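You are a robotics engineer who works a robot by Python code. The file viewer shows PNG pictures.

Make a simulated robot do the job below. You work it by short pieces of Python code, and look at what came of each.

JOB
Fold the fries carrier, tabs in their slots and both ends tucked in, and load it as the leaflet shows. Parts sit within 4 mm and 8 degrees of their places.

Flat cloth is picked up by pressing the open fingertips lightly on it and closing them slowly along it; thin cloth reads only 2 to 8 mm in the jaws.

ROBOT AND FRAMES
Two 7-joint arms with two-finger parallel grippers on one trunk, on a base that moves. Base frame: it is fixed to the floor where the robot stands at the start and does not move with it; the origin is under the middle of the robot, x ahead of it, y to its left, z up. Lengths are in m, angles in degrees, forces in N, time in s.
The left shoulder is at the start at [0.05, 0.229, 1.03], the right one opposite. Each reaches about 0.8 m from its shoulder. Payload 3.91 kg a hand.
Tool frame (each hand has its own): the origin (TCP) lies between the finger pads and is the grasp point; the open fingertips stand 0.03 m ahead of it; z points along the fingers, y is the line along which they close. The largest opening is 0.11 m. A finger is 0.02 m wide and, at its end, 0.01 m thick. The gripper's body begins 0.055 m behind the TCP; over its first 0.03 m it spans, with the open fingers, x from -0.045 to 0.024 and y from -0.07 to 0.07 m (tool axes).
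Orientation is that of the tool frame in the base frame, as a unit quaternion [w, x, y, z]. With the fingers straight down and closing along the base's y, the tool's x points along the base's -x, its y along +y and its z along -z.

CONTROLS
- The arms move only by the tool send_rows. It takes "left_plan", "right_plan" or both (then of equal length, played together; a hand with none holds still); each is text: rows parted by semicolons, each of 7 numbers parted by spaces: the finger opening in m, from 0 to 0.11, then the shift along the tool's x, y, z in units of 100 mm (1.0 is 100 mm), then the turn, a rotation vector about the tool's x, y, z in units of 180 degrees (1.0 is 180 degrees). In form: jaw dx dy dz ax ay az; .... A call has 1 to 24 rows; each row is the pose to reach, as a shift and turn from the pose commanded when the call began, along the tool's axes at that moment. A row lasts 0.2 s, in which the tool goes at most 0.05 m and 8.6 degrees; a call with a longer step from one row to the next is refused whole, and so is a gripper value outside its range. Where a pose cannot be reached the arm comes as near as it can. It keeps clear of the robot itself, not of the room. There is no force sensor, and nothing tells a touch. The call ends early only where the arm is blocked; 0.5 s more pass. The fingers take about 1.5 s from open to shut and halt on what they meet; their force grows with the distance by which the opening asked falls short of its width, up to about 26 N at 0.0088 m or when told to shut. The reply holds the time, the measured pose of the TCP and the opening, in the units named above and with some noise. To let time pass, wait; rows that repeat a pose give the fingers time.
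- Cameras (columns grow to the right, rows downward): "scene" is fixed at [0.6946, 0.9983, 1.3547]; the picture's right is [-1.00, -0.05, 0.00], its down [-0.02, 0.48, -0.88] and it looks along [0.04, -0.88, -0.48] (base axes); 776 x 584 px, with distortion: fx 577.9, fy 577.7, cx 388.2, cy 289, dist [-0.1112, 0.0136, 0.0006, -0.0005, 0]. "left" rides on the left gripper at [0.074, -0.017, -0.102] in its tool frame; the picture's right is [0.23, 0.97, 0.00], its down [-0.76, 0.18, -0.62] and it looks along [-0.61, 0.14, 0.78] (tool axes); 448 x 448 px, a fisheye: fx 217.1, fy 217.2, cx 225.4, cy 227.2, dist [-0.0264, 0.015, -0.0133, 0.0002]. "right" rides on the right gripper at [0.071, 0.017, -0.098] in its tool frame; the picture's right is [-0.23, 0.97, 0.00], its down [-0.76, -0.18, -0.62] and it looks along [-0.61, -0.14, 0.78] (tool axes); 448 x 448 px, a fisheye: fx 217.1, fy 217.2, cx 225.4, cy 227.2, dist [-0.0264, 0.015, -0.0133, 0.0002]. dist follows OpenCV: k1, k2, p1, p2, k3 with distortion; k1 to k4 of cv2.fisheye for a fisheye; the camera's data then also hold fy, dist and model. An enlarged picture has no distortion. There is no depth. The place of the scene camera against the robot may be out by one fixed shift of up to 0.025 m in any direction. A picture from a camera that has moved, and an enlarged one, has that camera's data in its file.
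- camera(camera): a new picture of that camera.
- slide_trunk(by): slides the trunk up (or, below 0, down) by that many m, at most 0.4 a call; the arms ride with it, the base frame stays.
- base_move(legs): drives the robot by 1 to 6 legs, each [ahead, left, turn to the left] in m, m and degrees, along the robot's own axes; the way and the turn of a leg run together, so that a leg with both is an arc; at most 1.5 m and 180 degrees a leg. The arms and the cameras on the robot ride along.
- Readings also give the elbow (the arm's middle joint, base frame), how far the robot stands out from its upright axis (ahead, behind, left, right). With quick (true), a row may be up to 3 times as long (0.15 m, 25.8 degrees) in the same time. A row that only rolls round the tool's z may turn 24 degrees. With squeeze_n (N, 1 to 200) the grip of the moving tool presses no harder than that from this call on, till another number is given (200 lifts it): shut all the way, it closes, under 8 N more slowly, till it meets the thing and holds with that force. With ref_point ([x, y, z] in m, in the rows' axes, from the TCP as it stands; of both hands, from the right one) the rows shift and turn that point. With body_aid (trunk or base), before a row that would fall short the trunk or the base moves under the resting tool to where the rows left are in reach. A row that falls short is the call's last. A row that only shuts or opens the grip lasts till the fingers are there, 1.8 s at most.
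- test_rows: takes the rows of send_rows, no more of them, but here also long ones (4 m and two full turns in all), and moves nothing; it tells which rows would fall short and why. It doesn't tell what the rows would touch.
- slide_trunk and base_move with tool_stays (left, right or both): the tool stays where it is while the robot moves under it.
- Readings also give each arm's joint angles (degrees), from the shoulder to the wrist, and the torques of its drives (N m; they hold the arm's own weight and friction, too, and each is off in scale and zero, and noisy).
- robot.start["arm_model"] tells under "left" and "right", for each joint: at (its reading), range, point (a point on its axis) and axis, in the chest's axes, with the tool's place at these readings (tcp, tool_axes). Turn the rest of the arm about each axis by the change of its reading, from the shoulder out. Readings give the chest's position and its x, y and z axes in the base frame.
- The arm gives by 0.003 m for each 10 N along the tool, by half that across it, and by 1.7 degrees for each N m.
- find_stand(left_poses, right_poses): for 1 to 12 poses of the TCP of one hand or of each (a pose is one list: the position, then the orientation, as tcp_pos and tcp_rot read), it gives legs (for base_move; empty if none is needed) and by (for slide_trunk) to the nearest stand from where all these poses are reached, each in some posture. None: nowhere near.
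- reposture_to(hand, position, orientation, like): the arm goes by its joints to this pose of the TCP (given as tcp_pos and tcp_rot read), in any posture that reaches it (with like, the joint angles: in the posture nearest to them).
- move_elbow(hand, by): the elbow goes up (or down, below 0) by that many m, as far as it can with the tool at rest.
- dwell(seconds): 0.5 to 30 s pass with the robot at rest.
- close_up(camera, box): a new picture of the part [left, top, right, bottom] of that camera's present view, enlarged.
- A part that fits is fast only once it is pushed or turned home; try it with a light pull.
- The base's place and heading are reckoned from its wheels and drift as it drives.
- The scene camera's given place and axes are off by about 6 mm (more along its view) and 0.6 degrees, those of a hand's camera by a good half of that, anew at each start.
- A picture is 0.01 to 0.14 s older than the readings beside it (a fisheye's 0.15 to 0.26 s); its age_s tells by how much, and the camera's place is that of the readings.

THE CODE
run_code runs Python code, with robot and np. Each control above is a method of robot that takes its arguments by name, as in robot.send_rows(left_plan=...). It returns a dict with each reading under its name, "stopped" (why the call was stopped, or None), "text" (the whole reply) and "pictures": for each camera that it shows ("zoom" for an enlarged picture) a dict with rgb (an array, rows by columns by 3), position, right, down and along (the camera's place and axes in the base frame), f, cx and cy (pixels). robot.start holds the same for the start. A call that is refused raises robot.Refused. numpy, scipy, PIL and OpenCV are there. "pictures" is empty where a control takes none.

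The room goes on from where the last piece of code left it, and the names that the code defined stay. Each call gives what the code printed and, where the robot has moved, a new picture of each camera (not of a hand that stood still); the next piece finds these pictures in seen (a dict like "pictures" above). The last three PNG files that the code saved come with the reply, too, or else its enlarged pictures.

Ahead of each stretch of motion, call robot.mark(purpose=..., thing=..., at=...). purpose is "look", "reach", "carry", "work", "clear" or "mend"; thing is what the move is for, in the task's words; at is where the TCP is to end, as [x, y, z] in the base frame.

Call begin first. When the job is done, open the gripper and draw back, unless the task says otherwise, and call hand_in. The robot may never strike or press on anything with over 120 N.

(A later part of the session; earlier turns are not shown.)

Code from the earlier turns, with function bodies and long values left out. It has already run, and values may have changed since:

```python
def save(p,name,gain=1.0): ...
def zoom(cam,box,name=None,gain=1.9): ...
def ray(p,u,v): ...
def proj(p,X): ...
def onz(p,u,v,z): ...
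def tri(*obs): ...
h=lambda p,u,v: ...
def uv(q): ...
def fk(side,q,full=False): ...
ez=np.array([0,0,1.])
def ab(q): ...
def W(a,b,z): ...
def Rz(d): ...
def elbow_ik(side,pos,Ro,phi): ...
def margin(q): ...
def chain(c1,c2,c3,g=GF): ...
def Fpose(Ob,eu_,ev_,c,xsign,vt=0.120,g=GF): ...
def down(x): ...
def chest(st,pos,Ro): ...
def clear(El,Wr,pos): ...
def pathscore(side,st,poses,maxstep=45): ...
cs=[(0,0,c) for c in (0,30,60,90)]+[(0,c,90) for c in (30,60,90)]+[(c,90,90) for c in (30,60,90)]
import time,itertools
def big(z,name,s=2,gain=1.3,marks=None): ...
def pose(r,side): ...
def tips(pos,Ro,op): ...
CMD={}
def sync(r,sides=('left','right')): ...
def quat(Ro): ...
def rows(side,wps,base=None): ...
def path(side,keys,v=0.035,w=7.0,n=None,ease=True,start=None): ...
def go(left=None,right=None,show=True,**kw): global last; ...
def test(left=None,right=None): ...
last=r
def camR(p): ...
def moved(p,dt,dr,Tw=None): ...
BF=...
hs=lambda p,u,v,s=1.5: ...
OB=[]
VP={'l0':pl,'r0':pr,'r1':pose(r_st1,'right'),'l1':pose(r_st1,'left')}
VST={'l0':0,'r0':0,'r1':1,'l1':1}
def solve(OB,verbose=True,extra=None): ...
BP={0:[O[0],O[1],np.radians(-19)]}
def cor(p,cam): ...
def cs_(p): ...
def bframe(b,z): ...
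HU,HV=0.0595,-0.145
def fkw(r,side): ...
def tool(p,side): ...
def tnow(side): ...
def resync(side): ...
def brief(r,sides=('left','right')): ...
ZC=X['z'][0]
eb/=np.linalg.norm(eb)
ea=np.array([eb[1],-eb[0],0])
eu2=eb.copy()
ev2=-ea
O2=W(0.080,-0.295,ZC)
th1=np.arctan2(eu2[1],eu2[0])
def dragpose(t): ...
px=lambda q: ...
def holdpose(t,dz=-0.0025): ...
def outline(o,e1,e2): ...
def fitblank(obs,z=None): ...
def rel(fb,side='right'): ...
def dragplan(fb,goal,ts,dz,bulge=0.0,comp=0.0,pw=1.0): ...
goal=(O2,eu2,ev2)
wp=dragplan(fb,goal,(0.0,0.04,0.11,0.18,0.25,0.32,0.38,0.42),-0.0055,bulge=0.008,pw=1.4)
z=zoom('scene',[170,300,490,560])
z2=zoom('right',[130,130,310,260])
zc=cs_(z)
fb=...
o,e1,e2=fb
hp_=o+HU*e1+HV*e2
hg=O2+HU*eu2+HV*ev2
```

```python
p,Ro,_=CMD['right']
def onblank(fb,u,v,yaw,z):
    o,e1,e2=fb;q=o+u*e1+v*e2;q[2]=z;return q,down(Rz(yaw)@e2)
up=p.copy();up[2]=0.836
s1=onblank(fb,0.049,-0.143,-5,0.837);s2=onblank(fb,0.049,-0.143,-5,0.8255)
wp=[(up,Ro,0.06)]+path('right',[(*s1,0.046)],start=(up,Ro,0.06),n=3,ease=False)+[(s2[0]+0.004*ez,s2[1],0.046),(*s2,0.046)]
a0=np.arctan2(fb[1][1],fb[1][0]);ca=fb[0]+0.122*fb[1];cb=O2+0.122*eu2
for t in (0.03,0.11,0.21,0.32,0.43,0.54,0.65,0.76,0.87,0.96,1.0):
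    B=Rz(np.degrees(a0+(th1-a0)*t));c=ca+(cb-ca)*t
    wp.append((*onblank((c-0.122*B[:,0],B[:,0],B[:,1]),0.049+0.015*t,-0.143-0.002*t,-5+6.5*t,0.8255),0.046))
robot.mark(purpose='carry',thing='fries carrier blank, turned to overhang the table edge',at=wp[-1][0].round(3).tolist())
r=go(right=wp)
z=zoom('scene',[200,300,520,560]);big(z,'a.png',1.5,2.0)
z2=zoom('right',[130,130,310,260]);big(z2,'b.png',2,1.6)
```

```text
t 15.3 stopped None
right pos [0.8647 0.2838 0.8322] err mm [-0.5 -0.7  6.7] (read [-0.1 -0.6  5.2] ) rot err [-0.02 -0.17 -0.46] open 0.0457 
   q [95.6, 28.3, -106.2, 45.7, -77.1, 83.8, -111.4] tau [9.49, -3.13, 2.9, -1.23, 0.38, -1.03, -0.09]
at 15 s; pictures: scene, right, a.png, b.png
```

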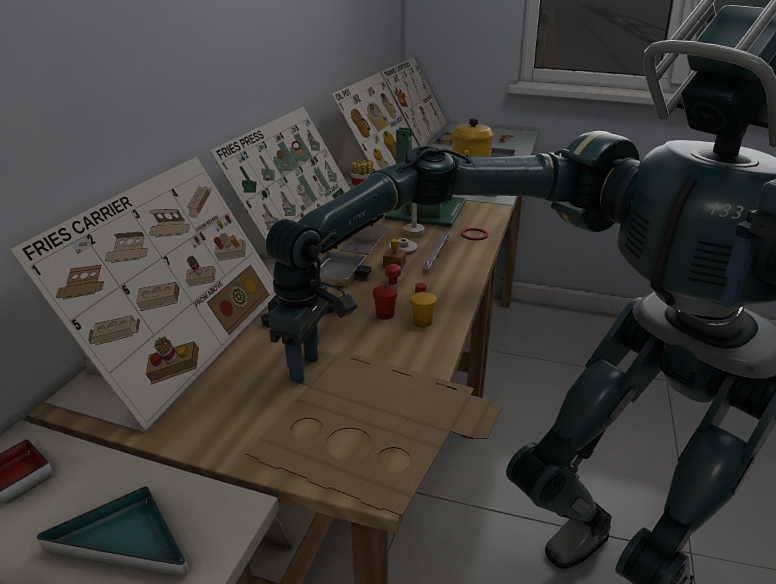

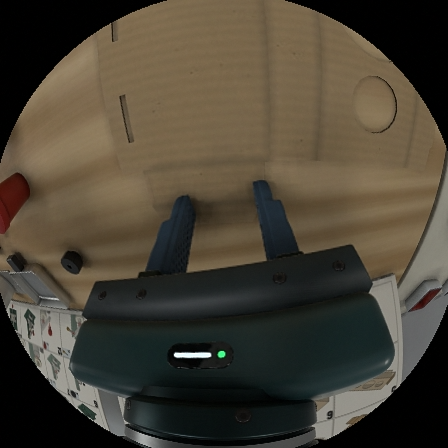

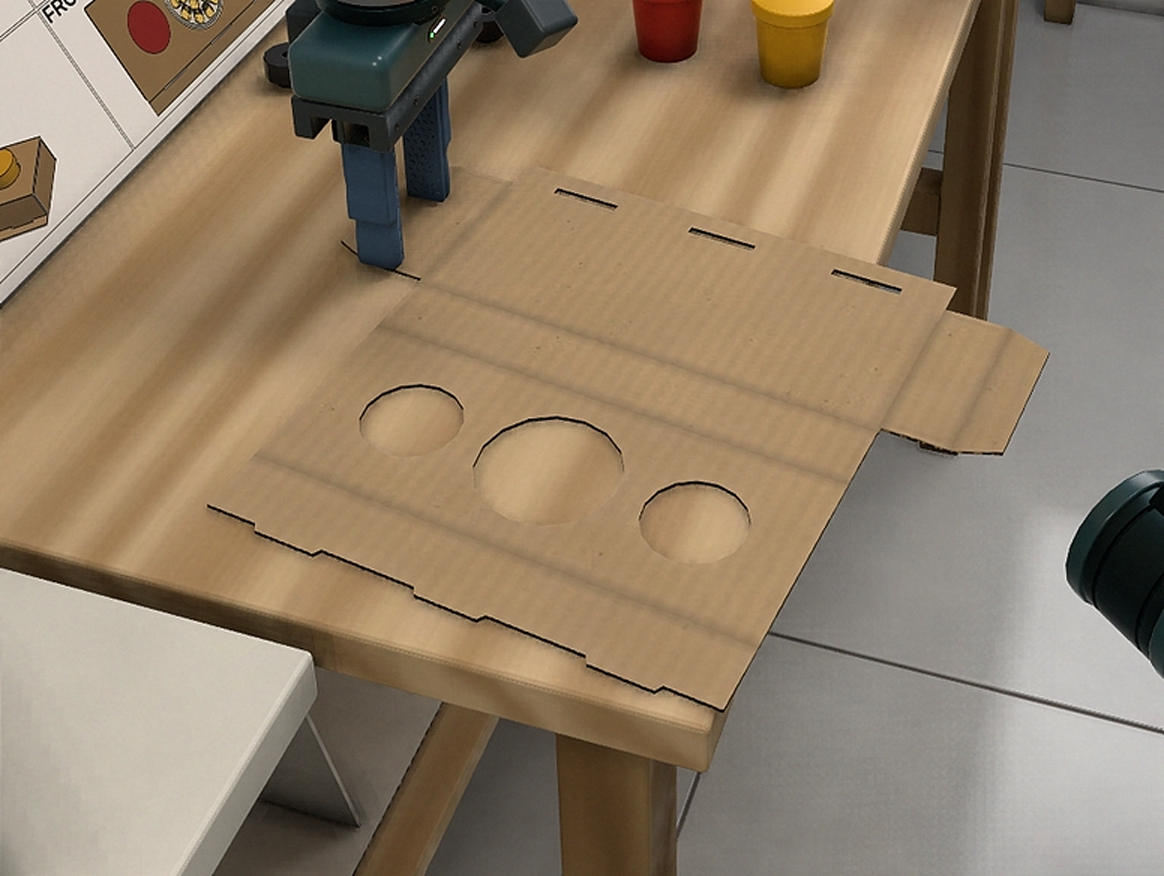

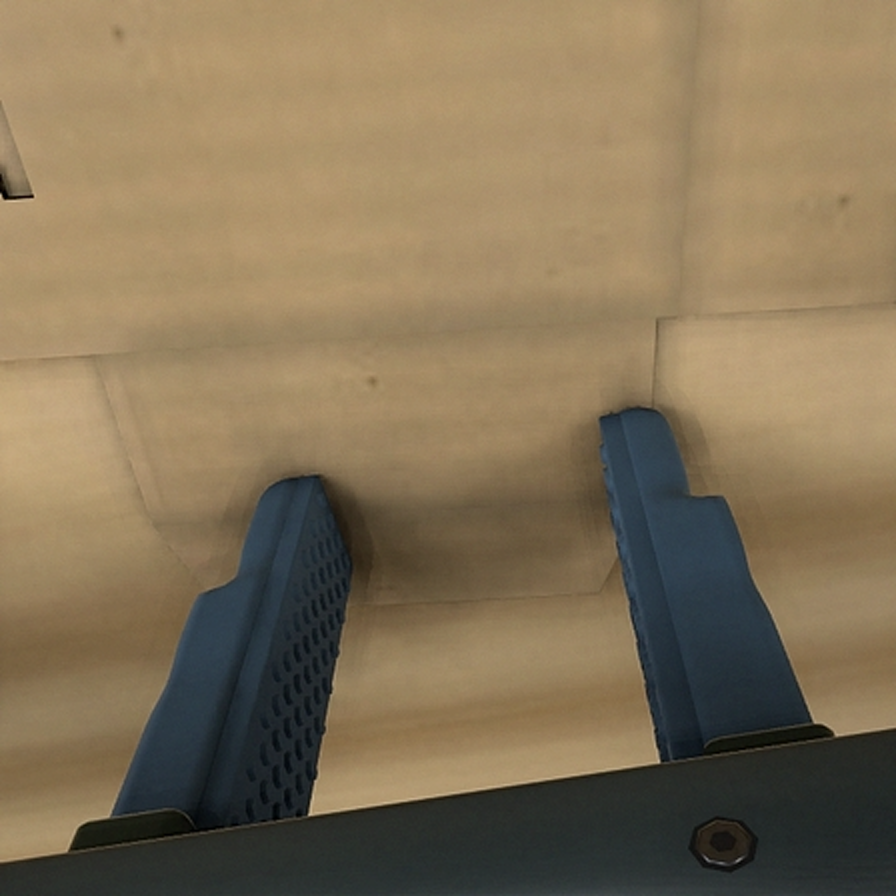

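```python
zc=cs_(z)
fb=fitblank({'FL':hs(zc,955,288),'BL':hs(zc,723,709),'BR':hs(zc,208,505),'flapL_t_f':hs(zc,1049,353),'flapL_t_b':hs(zc,1003,452),'slotR_rf':hs(zc,558,188),'slotL_lf':hs(zc,902,287)})
rel(fb);o,e1,e2=fb
for u in (0,0.014,0.106,0.238,0.258): print(u,ab(o+u*e1+0.115*e2))
print(np.degrees(th1-np.arctan2(e1[1],e1[0])))
```

```text
blank [0.7058 0.2692] deg 67.93 res 1.7 ab [ 0.0741 -0.2845]
hand u,v 0.07412954946581991 -0.14194963381676975 yaw 9.550133933124341
0 [-0.0398 -0.2684]
0.014 [-0.0378 -0.2546]
0.106 [-0.025  -0.1635]
0.238 [-0.0065 -0.0328]
0.258 [-0.0037 -0.013 ]
8.050133933124338
at 15 s; pictures: none, as the robot has not moved
```

```python
p,Ro,j=CMD['right'];up=p.copy();up[2]=0.836
s1=onblank(fb,0.060,-0.148,-2,0.837);s2=onblank(fb,0.060,-0.148,-2,0.8255)
wp=[(up,Ro,j)]+path('right',[(*s1,0.06)],start=(up,Ro,j),n=3,ease=False)+[(s2[0]+0.004*ez,s2[1],0.06),(*s2,0.06)]
pe=s2[0]-ea*(ab(s2[0])[0]-(0.077+0.147));print(ab(s2[0]),ab(pe))
for t in (0.15,0.45,0.8,1.0): wp.append((s2[0]+(pe-s2[0])*t,Rz(10.5*t)@s2[1],0.06))
robot.mark(purpose='carry',thing='fries carrier blank, turned to overhang the table edge',at=wp[-1][0].round(3).tolist())
r=go(right=wp)
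z=zoom('scene',[220,320,520,545]);big(z,'a.png',1.5,2.0)
z2=zoom('right',[130,130,310,260]);big(z2,'b.png',2,1.6)
```

```text
[ 0.229  -0.2458] [ 0.224  -0.2458]
t 17.6 stopped None
right pos [0.8591 0.2714 0.8315] err mm [-1.5  1.   6. ] (read [-0.1  1.7  7.2] ) rot err [ 0.1   0.12 -0.16] open 0.0594 
   q [96.6, 31.8, -107.3, 51.5, -76.8, 82.8, -108.7] tau [8.25, -0.71, 2.18, -1.41, 0.04, 0.19, -0.29]
at 18 s; pictures: scene, right, a.png, b.png
```

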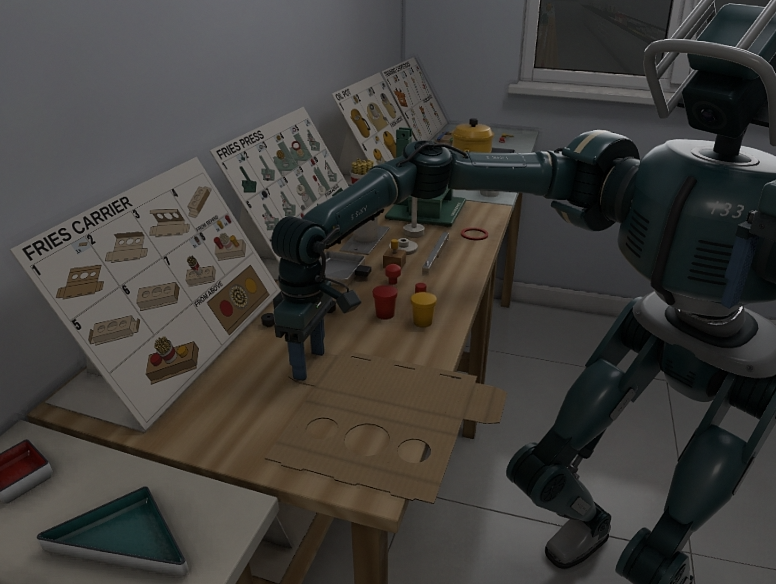

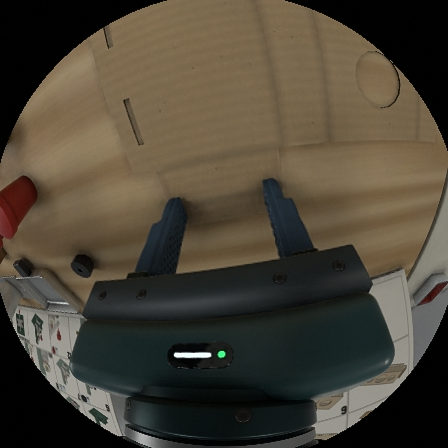

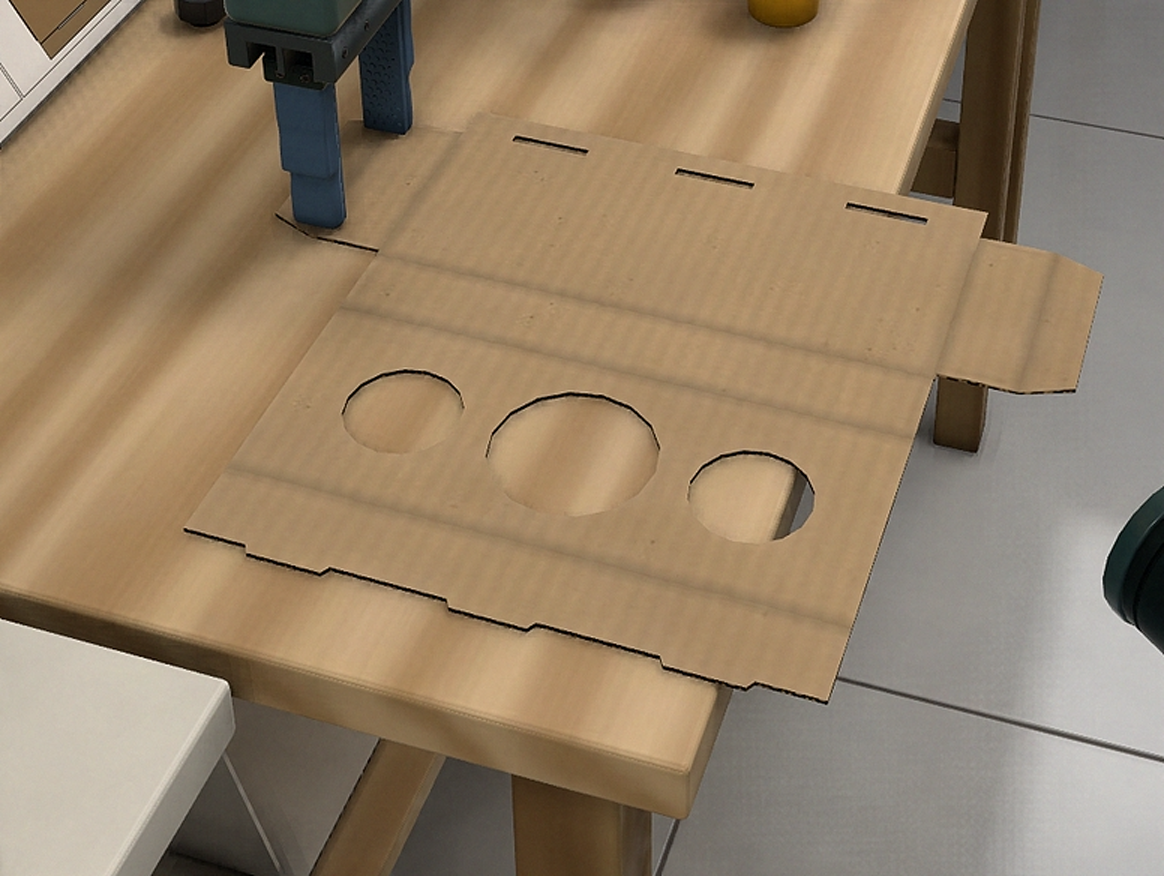

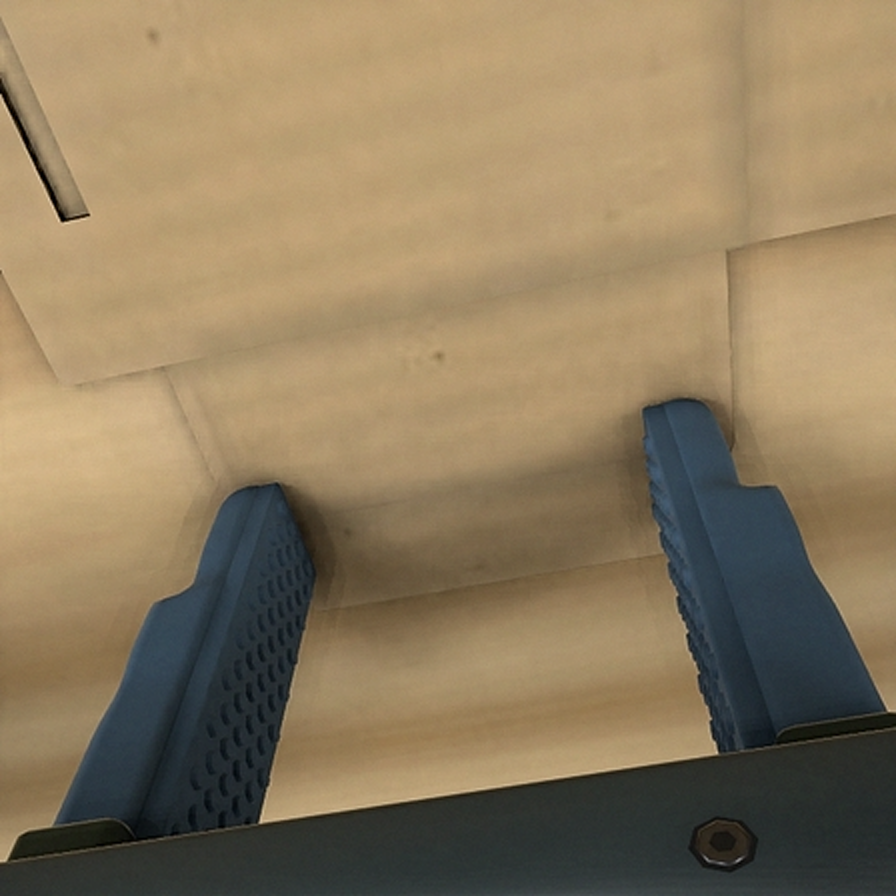

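```python
zq=z;zq2=z2;r_hold=r
za=zoom('scene',[385,365,515,463]);big(za,'a.png',1.5,2.0)
zb=zoom('scene',[345,415,475,513]);big(zb,'b.png',1.5,2.0)
zc_=zoom('scene',[255,375,385,473]);big(zc_,'c.png',1.5,2.0)
```

```text
at 18 s; pictures: a.png, b.png, c.png
```

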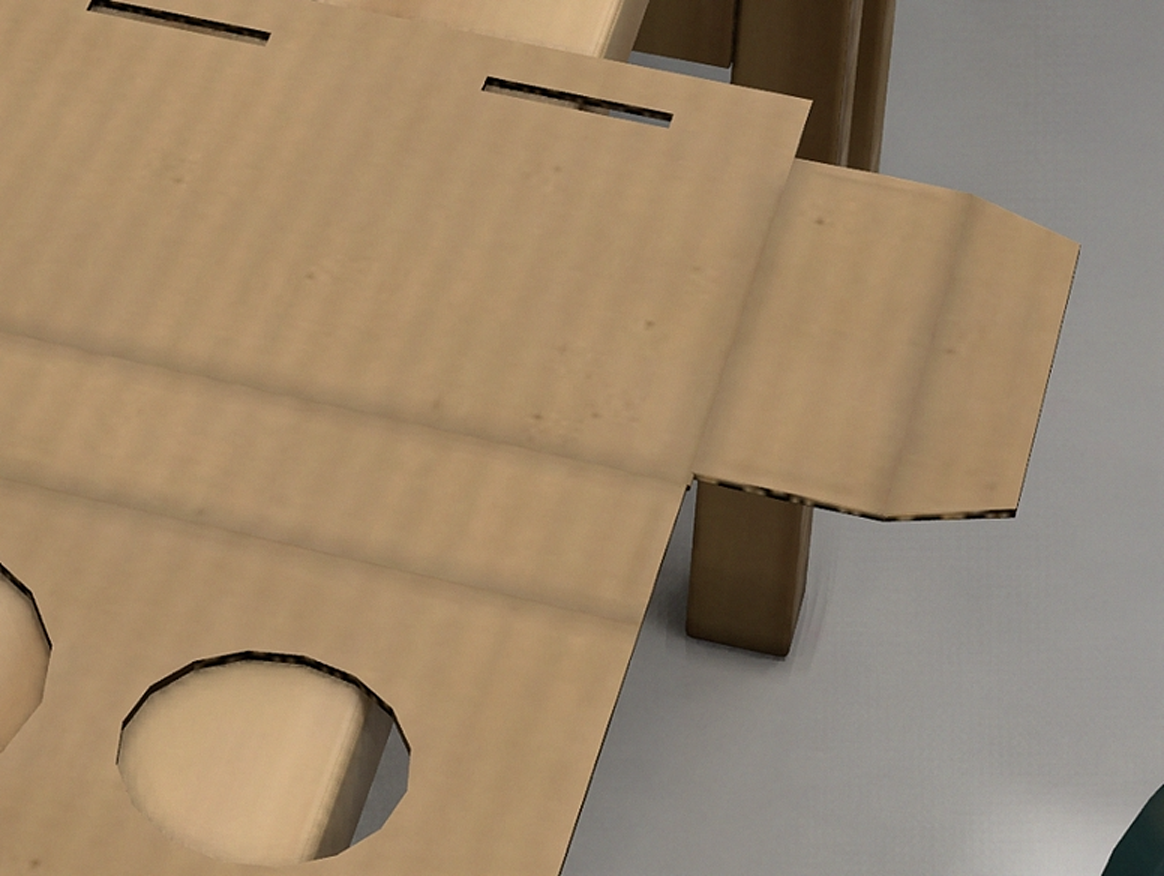

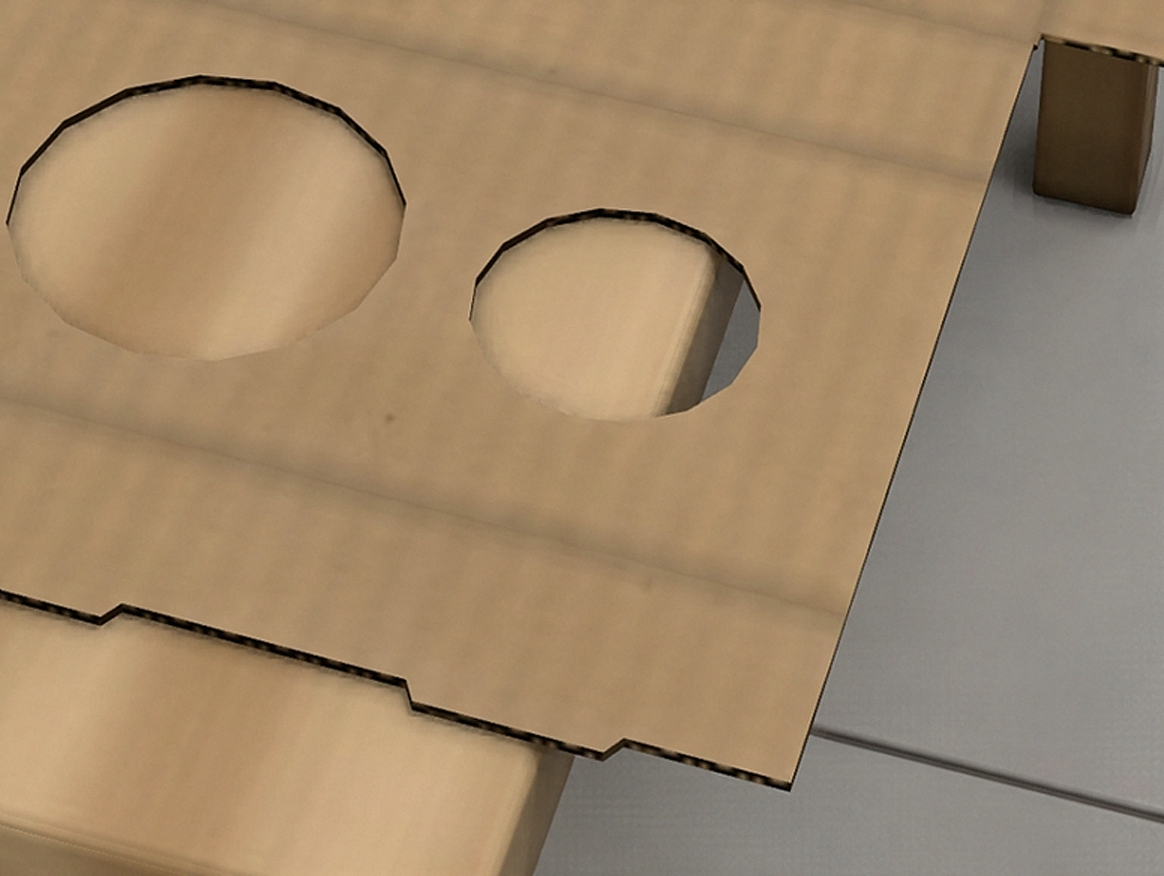

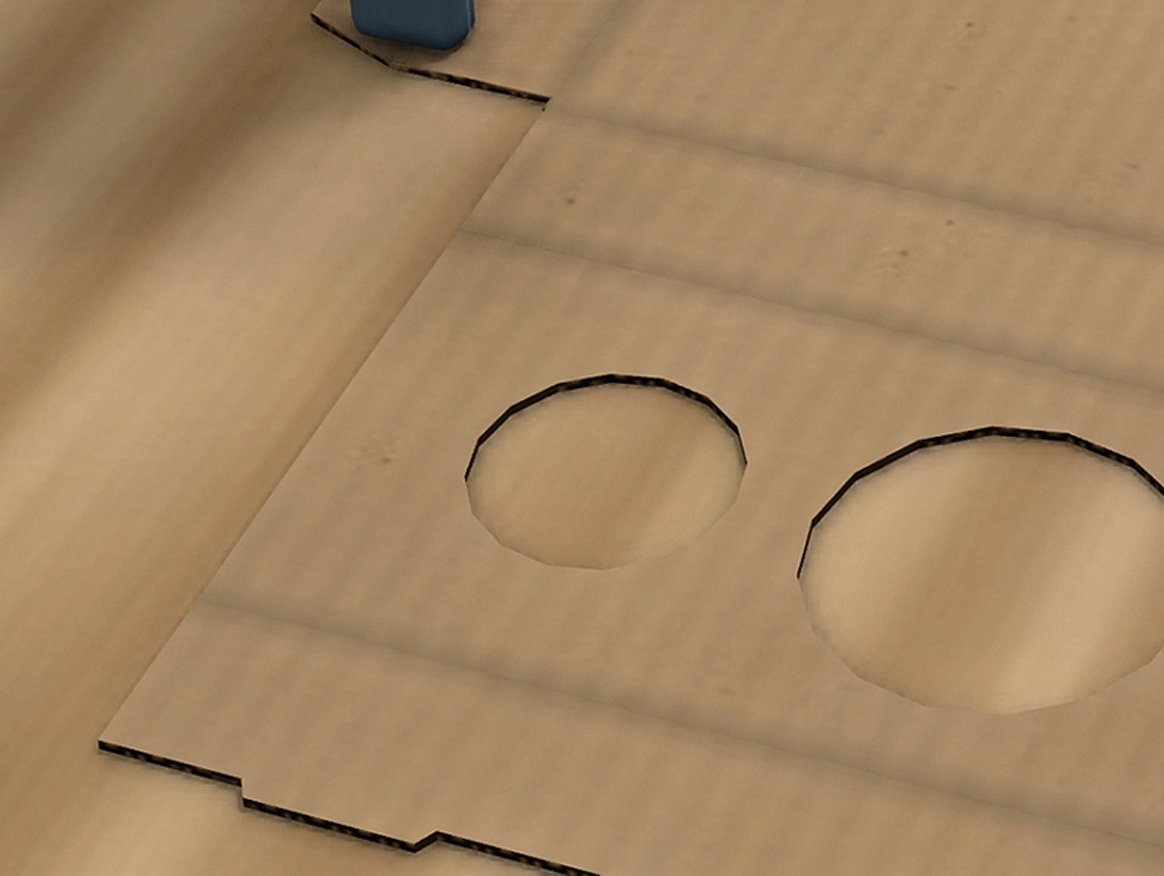

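```python
BP[1]=[0.70,0.23,np.radians(76)]
ob1={'FL':hs(za,812,101),'notchL':hs(za,794,157),'slotL_rf':hs(za,486,76),'slotL_lf':hs(za,673,113),'slotL_lb':hs(za,669,128),'slotM_lf':hs(za,271,32),'BL':hs(zb,790,783),'BR':hs(zc_,98,739),'flapR_t_b':hs(zc_,311,13),'flapR_root_b':hs(zc_,551,98),'slotR_rf':hs(zq,516,135)}
for k,o_ in ob1.items(): OB.append(('scene',None,None,('b',1,k),o_,1.5))
zq3=zoom('right',[130,130,310,260]);VP['r3']=tool(zq2,'right');VST['r3']=1
for k,o_ in {'FR':h(zq2,69,386),'notchR':h(zq2,163,367),'flapR_root_b':h(zq2,727,250),'slotR_rf':h(zq2,62,222),'slotR_rb':h(zq2,90,216)}.items(): OB.append(('right',1,'r3',('b',1,k),o_,1.5))
X=solve(OB);ZC=X['z'][0]
fb=bframe(X[('b',1)],ZC);rel(fb);o,e1,e2=fb
def uvb(p,u,v,z=None):
    q=onz(cs_(p),u,v,ZC if z is None else z)-o;return np.round([1000*q@e1,1000*q@e2],1)
for k,o_ in {'c1 near':hs(za,686,484),'c1 mid':hs(za,0,330),'c2 near':hs(za,638,624),'c2 mid':hs(za,0,477),'c3 near':hs(zb,843,611),'c3 mid':hs(zb,0,394),'c3 far':hs(zc_,203,599),'c2 far':hs(zc_,464,228),'c1 far':hs(zc_,546,106),
 'tab tip':hs(zb,603,752),'tab tip2':hs(zb,412,702),'tab root':hs(zb,624,739),'tab root2':hs(zb,406,679),'BL':hs(zb,790,783),'BLlow':hs(zb,790,792),'nflap c':hs(za,972,194),'nflap t':hs(za,1080,246),'nflap tb':hs(za,1016,509),'nflap cb':hs(za,886,514),'nflap root':hs(za,694,473),
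 'hN l':hs(zb,469,318),'hN r':hs(zb,762,310),'hN t':hs(zb,603,208),'hN b':hs(zb,620,422),'hM l':hs(zb,6,222),'hM r':hs(zb,407,205),'hM t':hs(zb,202,75),'hM b':hs(zb,210,361),'hF l':hs(zc_,465,478),'hF r':hs(zc_,747,463),'hF t':hs(zc_,612,374),'hF b':hs(zc_,598,570)}.items(): print(k,uvb(*o_))
for u in (0,0.106,0.248): print(u,ab(o+u*e1+0.115*e2))
```

```text
scene [ 0.0097  0.004  -0.0142 -0.0032 -0.0157 -0.0085] +- [0.0019 0.001  0.0014 0.001  0.0021 0.0012]
left [ 0.0027 -0.0007 -0.0005 -0.001   0.0016 -0.0037] +- [0.0004 0.0005 0.0006 0.0025 0.0021 0.0017]
right [ 0.0005 -0.0024 -0.0121  0.0004  0.0046 -0.0043] +- [0.0003 0.0005 0.0006 0.0021 0.0019 0.0018]
('st', 0) [ 0.006  -0.0001  0.0141] +- [0.0016 0.0022 0.0029]
('v', 'l0') [-0.0003 -0.0002  0.     -0.0002  0.0005 -0.0005] +- [0.0007 0.0007 0.0007 0.0018 0.0019 0.0019]
('v', 'r0') [ 0.0003  0.0002  0.0002 -0.0004 -0.0009 -0.0001] +- [0.0007 0.0007 0.0007 0.0018 0.0019 0.0018]
('v', 'r1') [ 0.      0.0008 -0.001   0.0002 -0.0009 -0.0006] +- [0.0005 0.0006 0.0005 0.0017 0.0018 0.0016]
('v', 'l1') [ 0.0001  0.0003 -0.0001  0.0004 -0.0006  0.0011] +- [0.0006 0.0006 0.0006 0.0019 0.0018 0.0018]
('v', 'r2') [-0.0008 -0.0009  0.0007  0.0007 -0.001   0.0028] +- [0.0005 0.0006 0.0006 0.002  0.002  0.002 ]
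('v', 'r3') [ 0.0006 -0.0003  0.0001  0.0001 -0.0003 -0.0013] +- [0.0006 0.0006 0.0006 0.0021 0.0021 0.0021]
('b', 0) [ 0.7304  0.3927 -0.3156] +- [0.0006 0.0005 0.0022]
('b', 1) [0.7028 0.2527 1.3101] +- [0.0005 0.0005 0.0024]
z [0.8013] +- [0.0008]
scale [0.9967] +- [0.0017]
fin [0.0096 0.0007 0.0301] +- [0.0001 0.0001 0.0005]
rms 0.6624479302050089
scene None ('b', 0, 'BR') [ 2.4591 -0.7478]
right r0 ('f', 'r0', -1, 1, 0.11) [-0.095  -2.6825]
right r2 ('b', 0, 'BR') [ 2.2723 -0.5658]
right r3 ('b', 1, 'FR') [-2.3974 -0.2768]
hand u,v 0.057744560081702825 -0.14792544533636798 yaw 1.3687915601283593
c1 near [105.9 114.6]
c1 mid [105.5  -3. ]
c2 near [139.8 114.3]
c2 mid [139.8   8.8]
c3 near [231.1 114. ]
c3 mid [231.1 -16.1]
c3 far [ 231.4 -113.8]
c2 far [ 139.2 -114. ]
c1 far [ 105.  -114.7]
tab tip [266.   88.6]
tab tip2 [266.2  60.8]
tab root [262.9  90.8]
tab root2 [262.6  58.7]
BL [262.8 114.5]
BLlow [264.3 114.9]
nflap c [ 17.1 146.3]
nflap t [ 25.3 166.2]
nflap tb [ 94.8 166.1]
nflap cb [102.6 146.5]
nflap root [102.9 115.3]
hN l [193.8  45.9]
hN r [177.8  87.9]
hN t [164.6  58.6]
hN b [206.7  73.7]
hM l [197.3 -29.1]
hM r [173.8  29.2]
hM t [156.3 -11.7]
hM b [214.7  11.5]
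hF l [194.2 -87.2]
hF r [176.8 -46.1]
hF t [164.5 -75.1]
hF b [206.2 -58.7]
0 [-0.0398 -0.2994]
0.106 [-0.0381 -0.1934]
0.248 [-0.0358 -0.0514]
at 18 s; pictures: 078_zoom.png
```

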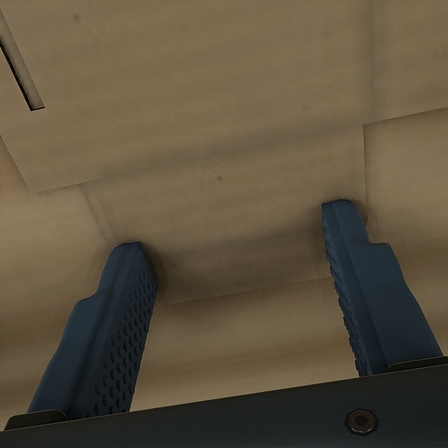

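```python
C1,LB,LT,GF=0.1055,0.034,0.0917,0.0185
Om=o.copy();Om[2]=ZC-0.0008;eu2,ev2=e1,e2
VT=0.1142-0.024+0.03
def FP(c,back=0.0,g=None): return Fpose(Om,eu2,ev2,c,-1,VT+back,GF if g is None else g)
r=last;print(r['chest position'],r['left_joint angles'])
st=(0.1956,0.115,39.55,1.03)
np.set_printoptions(precision=1)
ml,Q=pathscore('left',st,[FP((0,0,0),0.05)]+[FP(c) for c in cs]);print(ml);print(Q)
np.set_printoptions(precision=3)
q0=np.array(r['left_joint angles'])
for t in np.linspace(0,1,11):
    p,Ro=fk('left',q0+(Q[0]-q0)*t);p=Rz(st[2])@p+np.array([st[0],st[1],st[3]]);Ro=Rz(st[2])@Ro
    ext=[p+Ro@np.array(v) for v in ((0,.065,.03),(0,-.065,.03),(.09,-.02,-.1),(0,.07,-.06),(0,-.07,-.06))]
    print(round(t,1),ab(p),p[2].round(3),'max a',max(ab(e)[0] for e in ext).round(3),'min z',min(e[2] for e in ext).round(3))
np.set_printoptions(precision=4)
```

```text
[0.1949, 0.1169, 1.0292] [129.0, 50.5, -91.1, 95.8, -60.5, 115.3, -128.1]
30.481703430590073
[[  61.9   40.2  -90.6   83.7   50.2   21.7  108.3]
 [  65.    31.2  -93.2   74.7   53.2   21.9  108.1]
 [  65.9   31.9  -93.2   76.7   55.4   20.8   76.5]
 [  66.5   32.6  -93.5   79.1   59.6   19.7   42.5]
 [  66.8   32.9  -93.9   81.4   65.    19.     7. ]
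 [  62.7   35.2  -82.2   90.7   75.5    7.9  -37.8]
 [  34.7   21.7  -41.8  100.2   63.   -22.2  -81.1]
 [  32.9   21.2  -46.1  107.5   41.3  -22.7  -90.6]
 [  31.5   20.3  -51.8  112.7   21.   -24.3 -102.4]
 [  29.2   19.6  -58.6  113.5    2.3  -23.2 -117.4]
 [  26.6   19.6  -63.8  109.6  -16.1  -18.8 -132.3]]
0.0 [-0.356 -0.088] 1.111 max a -0.299 min z 1.081
0.1 [-0.315 -0.115] 1.079 max a -0.25 min z 1.04
0.2 [-0.278 -0.143] 1.06 max a -0.209 min z 1.028
0.3 [-0.244 -0.164] 1.052 max a -0.18 min z 1.02
0.4 [-0.21  -0.173] 1.049 max a -0.162 min z 0.997
0.5 [-0.177 -0.167] 1.045 max a -0.149 min z 0.979
0.6 [-0.145 -0.147] 1.032 max a -0.113 min z 0.96
0.7 [-0.118 -0.118] 1.002 max a -0.067 min z 0.896
0.8 [-0.097 -0.086] 0.953 max a -0.043 min z 0.845
0.9 [-0.088 -0.06 ] 0.884 max a -0.043 min z 0.822
1.0 [-0.091 -0.049] 0.8 max a -0.061 min z 0.73
at 18 s; pictures: none, as the robot has not moved
```

```python
pp,Rp=FP((0,0,0),0.055)
robot.mark(purpose='reach',thing='tab wall of the fries carrier',at=FP((0,0,0))[0].round(3).tolist())
r=robot.reposture_to(hand='left',position=pp.tolist(),orientation=quat(Rp),like=Q[0].tolist());last=r
CMD['left']=[pp,Rp,0.11];print(r['text']);brief(r)
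```

```text
t: 22.6
left_tcp_pos: [0.5977, 0.5397, 0.8016]
left_tcp_rot: [-0.43, 0.431, -0.561, 0.562]
left_opening: 0.1099
left_joint angles: [61.6, 41.0, -90.5, 84.3, 49.5, 21.9, 108.9]
left_joint torques: [16.44, 2.77, 9.85, 2.27, 0.19, 0.8, -0.2]
left_elbow: [0.1392, 0.6065, 0.9133]
right_tcp_pos: [0.8604, 0.272, 0.8327]
right_tcp_rot: [-0.001, 0.118, 0.993, 0.001]
right_opening: 0.0594
right_joint angles: [96.4, 31.8, -107.4, 51.6, -76.8, 82.5, -108.9]
right_joint torques: [8.65, -0.26, 1.92, -1.54, -0.02, 0.01, -0.14]
right_elbow: [0.6841, 0.0287, 1.0536]
trunk travel left (down, up): [-0.25, 0.253]
robot x, y, heading: [0.1933, 0.1147, 39.9]
stands out: [0.67, 0.295, 0.48, 0.44]
chest position: [0.1961, 0.1151, 1.0321]
chest axes: [[0.7709, 0.637, 0.0011], [-0.637, 0.7709, -0.0007], [-0.0012, -0.0002, 1.0]]
t 22.6 stopped None
left pos [0.5989 0.5392 0.8005] err mm [1.  0.  0.1] (read [-0.2  0.5  1.1] ) rot err [-0.02  0.02  0.01] open 0.1099 
   q [61.6, 41.0, -90.5, 84.3, 49.5, 21.9, 108.9] tau [16.44, 2.77, 9.85, 2.27, 0.19, 0.8, -0.2]
right pos [0.8592 0.2727 0.8313] err mm [-1.4  2.3  5.8] (read [-0.2  1.6  7.2] ) rot err [0.11 0.06 0.02] open 0.0594 
   q [96.4, 31.8, -107.4, 51.6, -76.8, 82.5, -108.9] tau [8.65, -0.26, 1.92, -1.54, -0.02, 0.01, -0.14]
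at 23 s; pictures: scene, left
```

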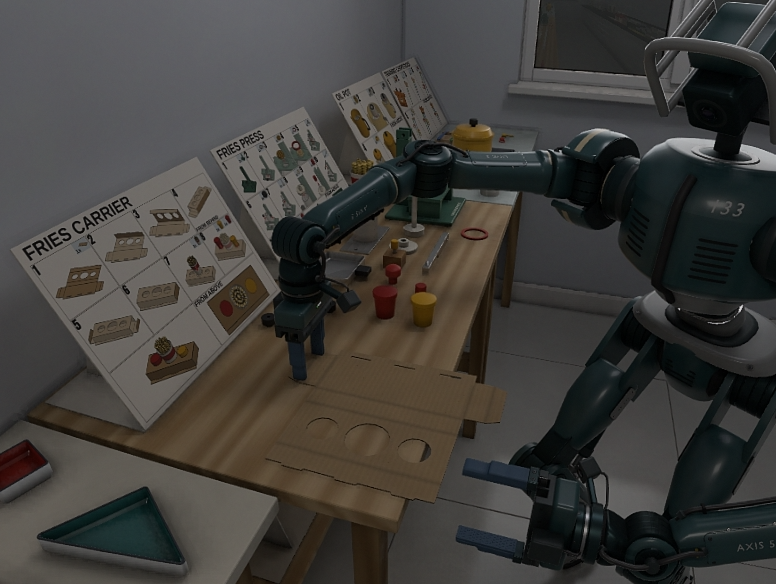

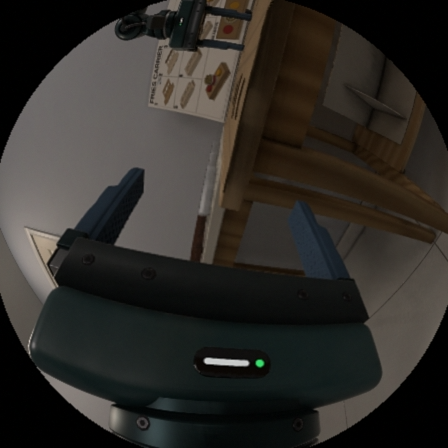

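```python
r_pre=r
zl=zoom('left',[175,95,275,195]);VP['l2']=tool(zl,'left');VST['l2']=1
big(cor(zl,'left'),'a.png',2,2.0,[o+u*e1+v*e2 for u,v in ((.2628,.1145),(.2312,.1145),(.2628,-.1145),(.266,.0886))])
zs=zoom('scene',[410,450,540,560]);big(cs_(zs),'b.png',1.5,2.0,tips(*VP['l2'],.11))
seq=[(0,0,c) for c in (0,20,45,70,90,112)]+[(0,c,95) for c in (15,30,50,70,90,105)]+[(c,92,90) for c in (15,30,45,60,75,85,90)]
print(test(left=[(*FP(c),0.0) for c in seq]))
```

```text
every row is in reach
at 23 s; pictures: scene, a.png, b.png
```

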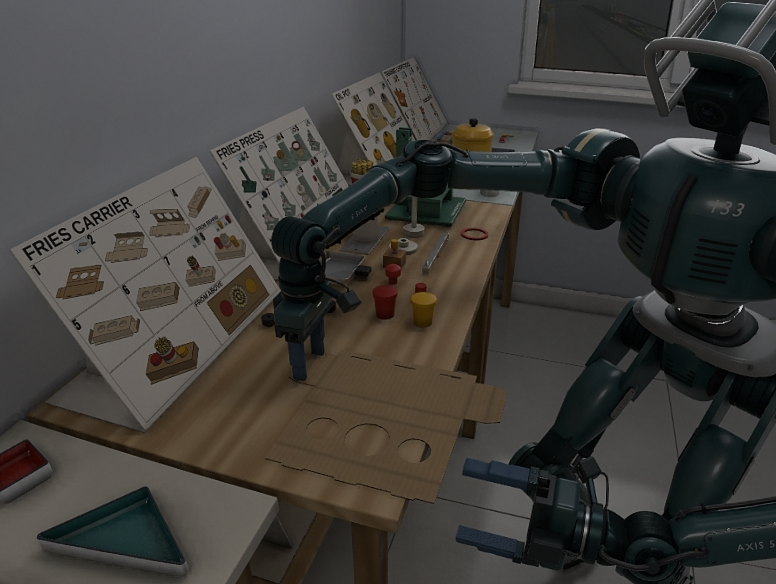

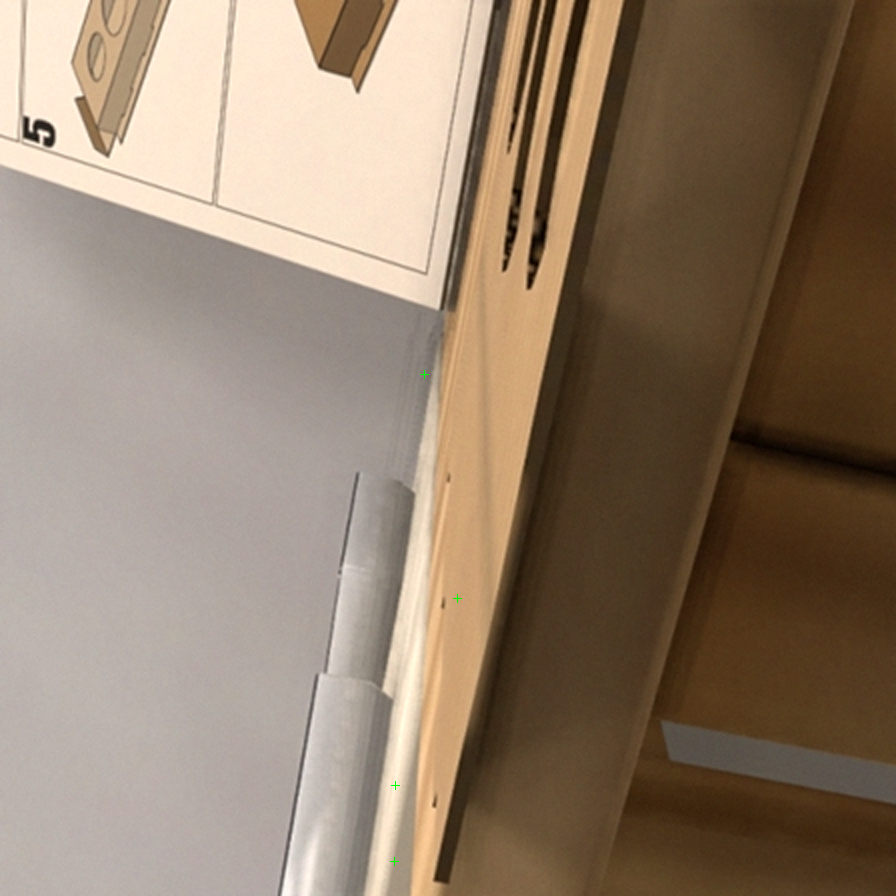

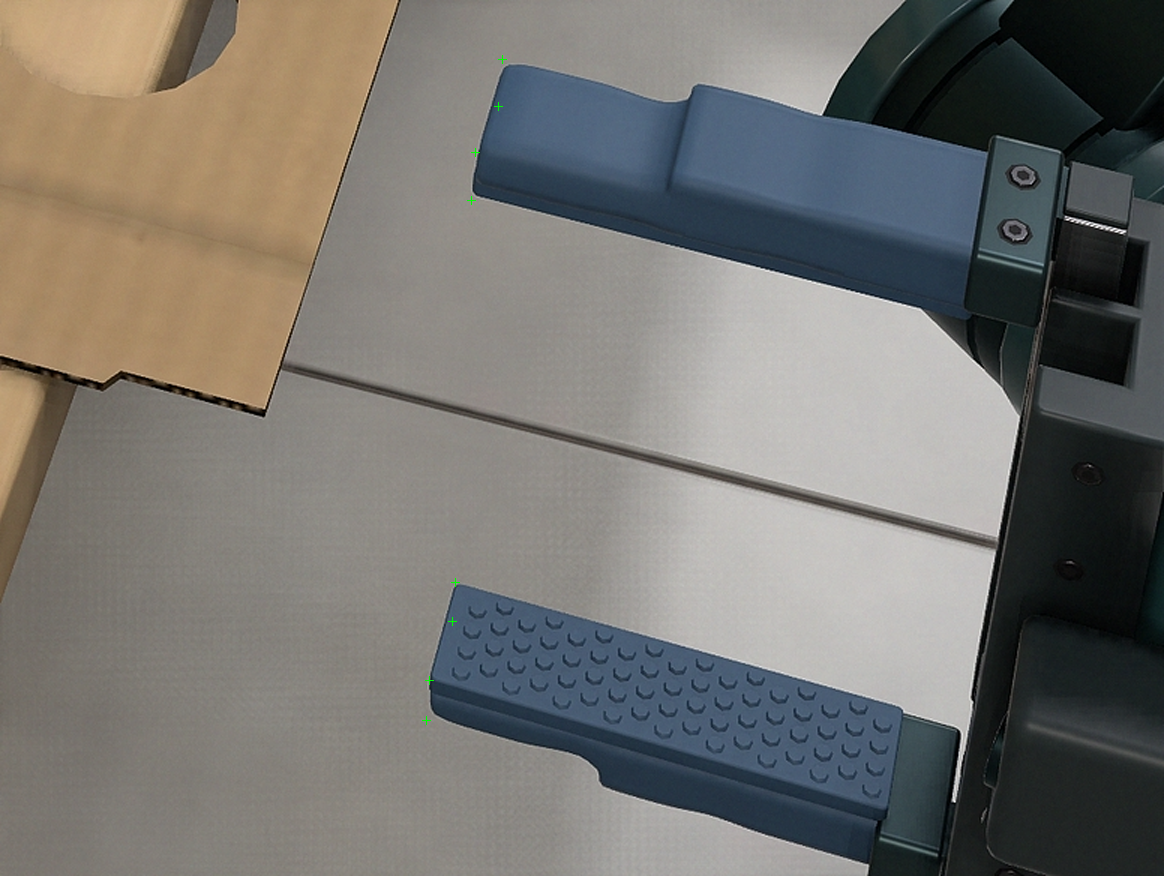

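```python
time.sleep(0.6)
zl=zoom('left',[175,105,275,205]);print(zl['age_s'],zl['position'],tool(zl,'left')[0]);VP['l2']=tool(zl,'left')
big(cor(zl,'left'),'a.png',2,2.0,[o+u*e1+v*e2 for u,v in ((.2628,.1145),(.2312,.1145),(.2628,-.1145),(.266,.0886))])
zl_b=zoom('left',[110,0,290,110])
big(cor(zl_b,'left'),'b.png',2,2.0,[o+u*e1+v*e2 for u,v in ((.2628,.1145),(.2312,.1145),(.2628,-.1145),(.266,.0886))]+tips(*pose(r_pre,'right'),.06))
```

```text
0.232 [0.4813 0.494  0.8176] [0.5989 0.5392 0.8005]
at 23 s; pictures: a.png, b.png
```

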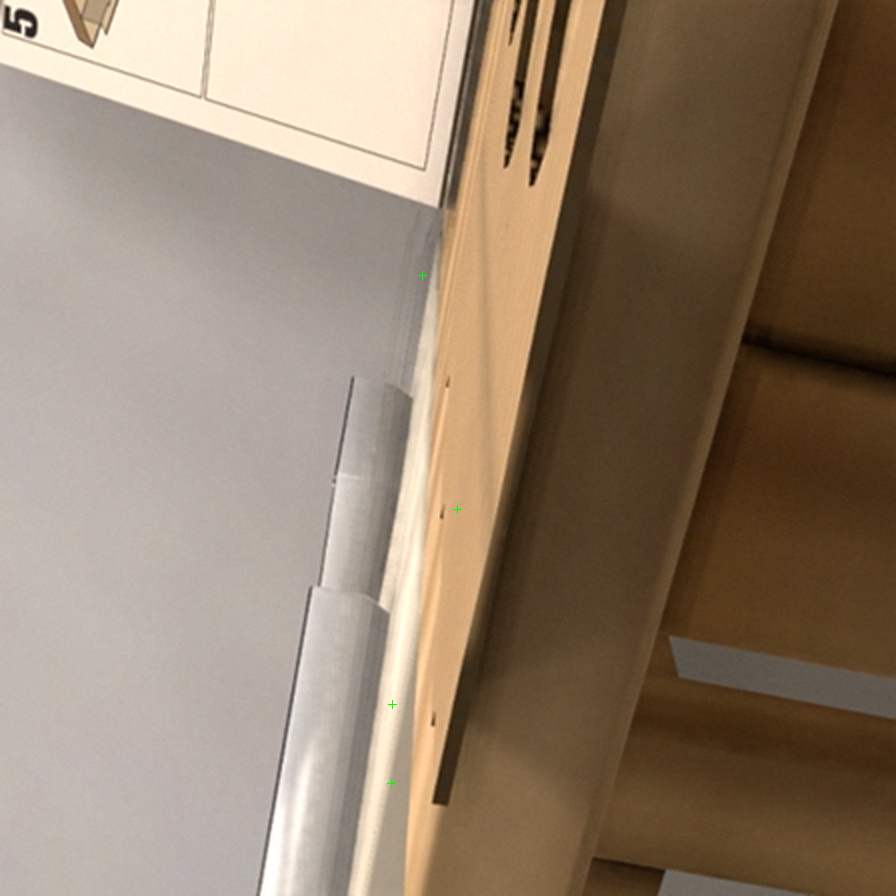

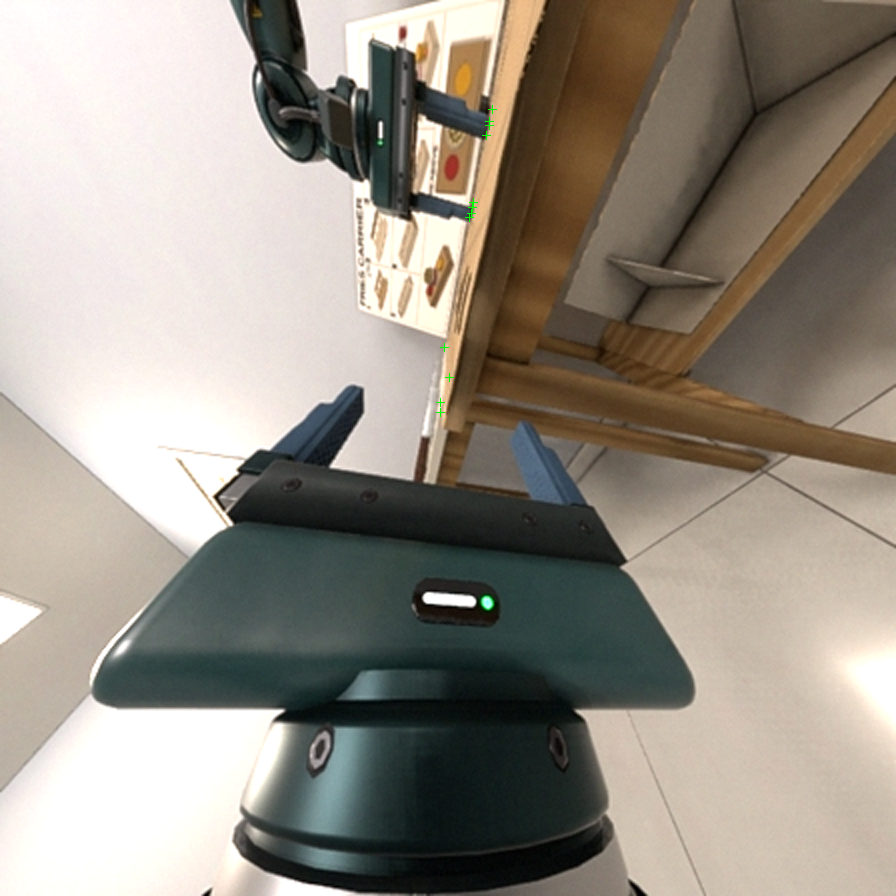

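```python
wp=path('left',[(*FP((0,0,0),0.02),0.04),(*FP((0,0,0)),0.016)],n=7)
r=go(left=wp)
zl=zoom('left',[170,140,280,250]);VP['l2']=tool(zl,'left')
big(cor(zl,'left'),'a.png',2,2.0,[o+u*e1+v*e2 for u,v in ((.2628,.1145),(.2312,.1145),(.2628,-.1145),(.266,.0886))]+tips(*VP['l2'],r['left_opening']))
zs=zoom('scene',[370,440,500,538]);big(cs_(zs),'b.png',1.5,2.0,tips(*VP['l2'],r['left_opening']))
```

```text
t 25.0 stopped None
left pos [0.652  0.5247 0.8011] err mm [ 1.  -0.3  0.7] (read [-0.6 -1.2 -0.5] ) rot err [-0.04 -0.22 -0.22] open 0.0155 
   q [63.2, 31.1, -90.7, 74.4, 49.1, 21.5, 110.6] tau [18.85, 0.19, 9.31, 1.33, 0.09, 0.88, -0.12]
at 25 s; pictures: scene, left, a.png, b.png
```

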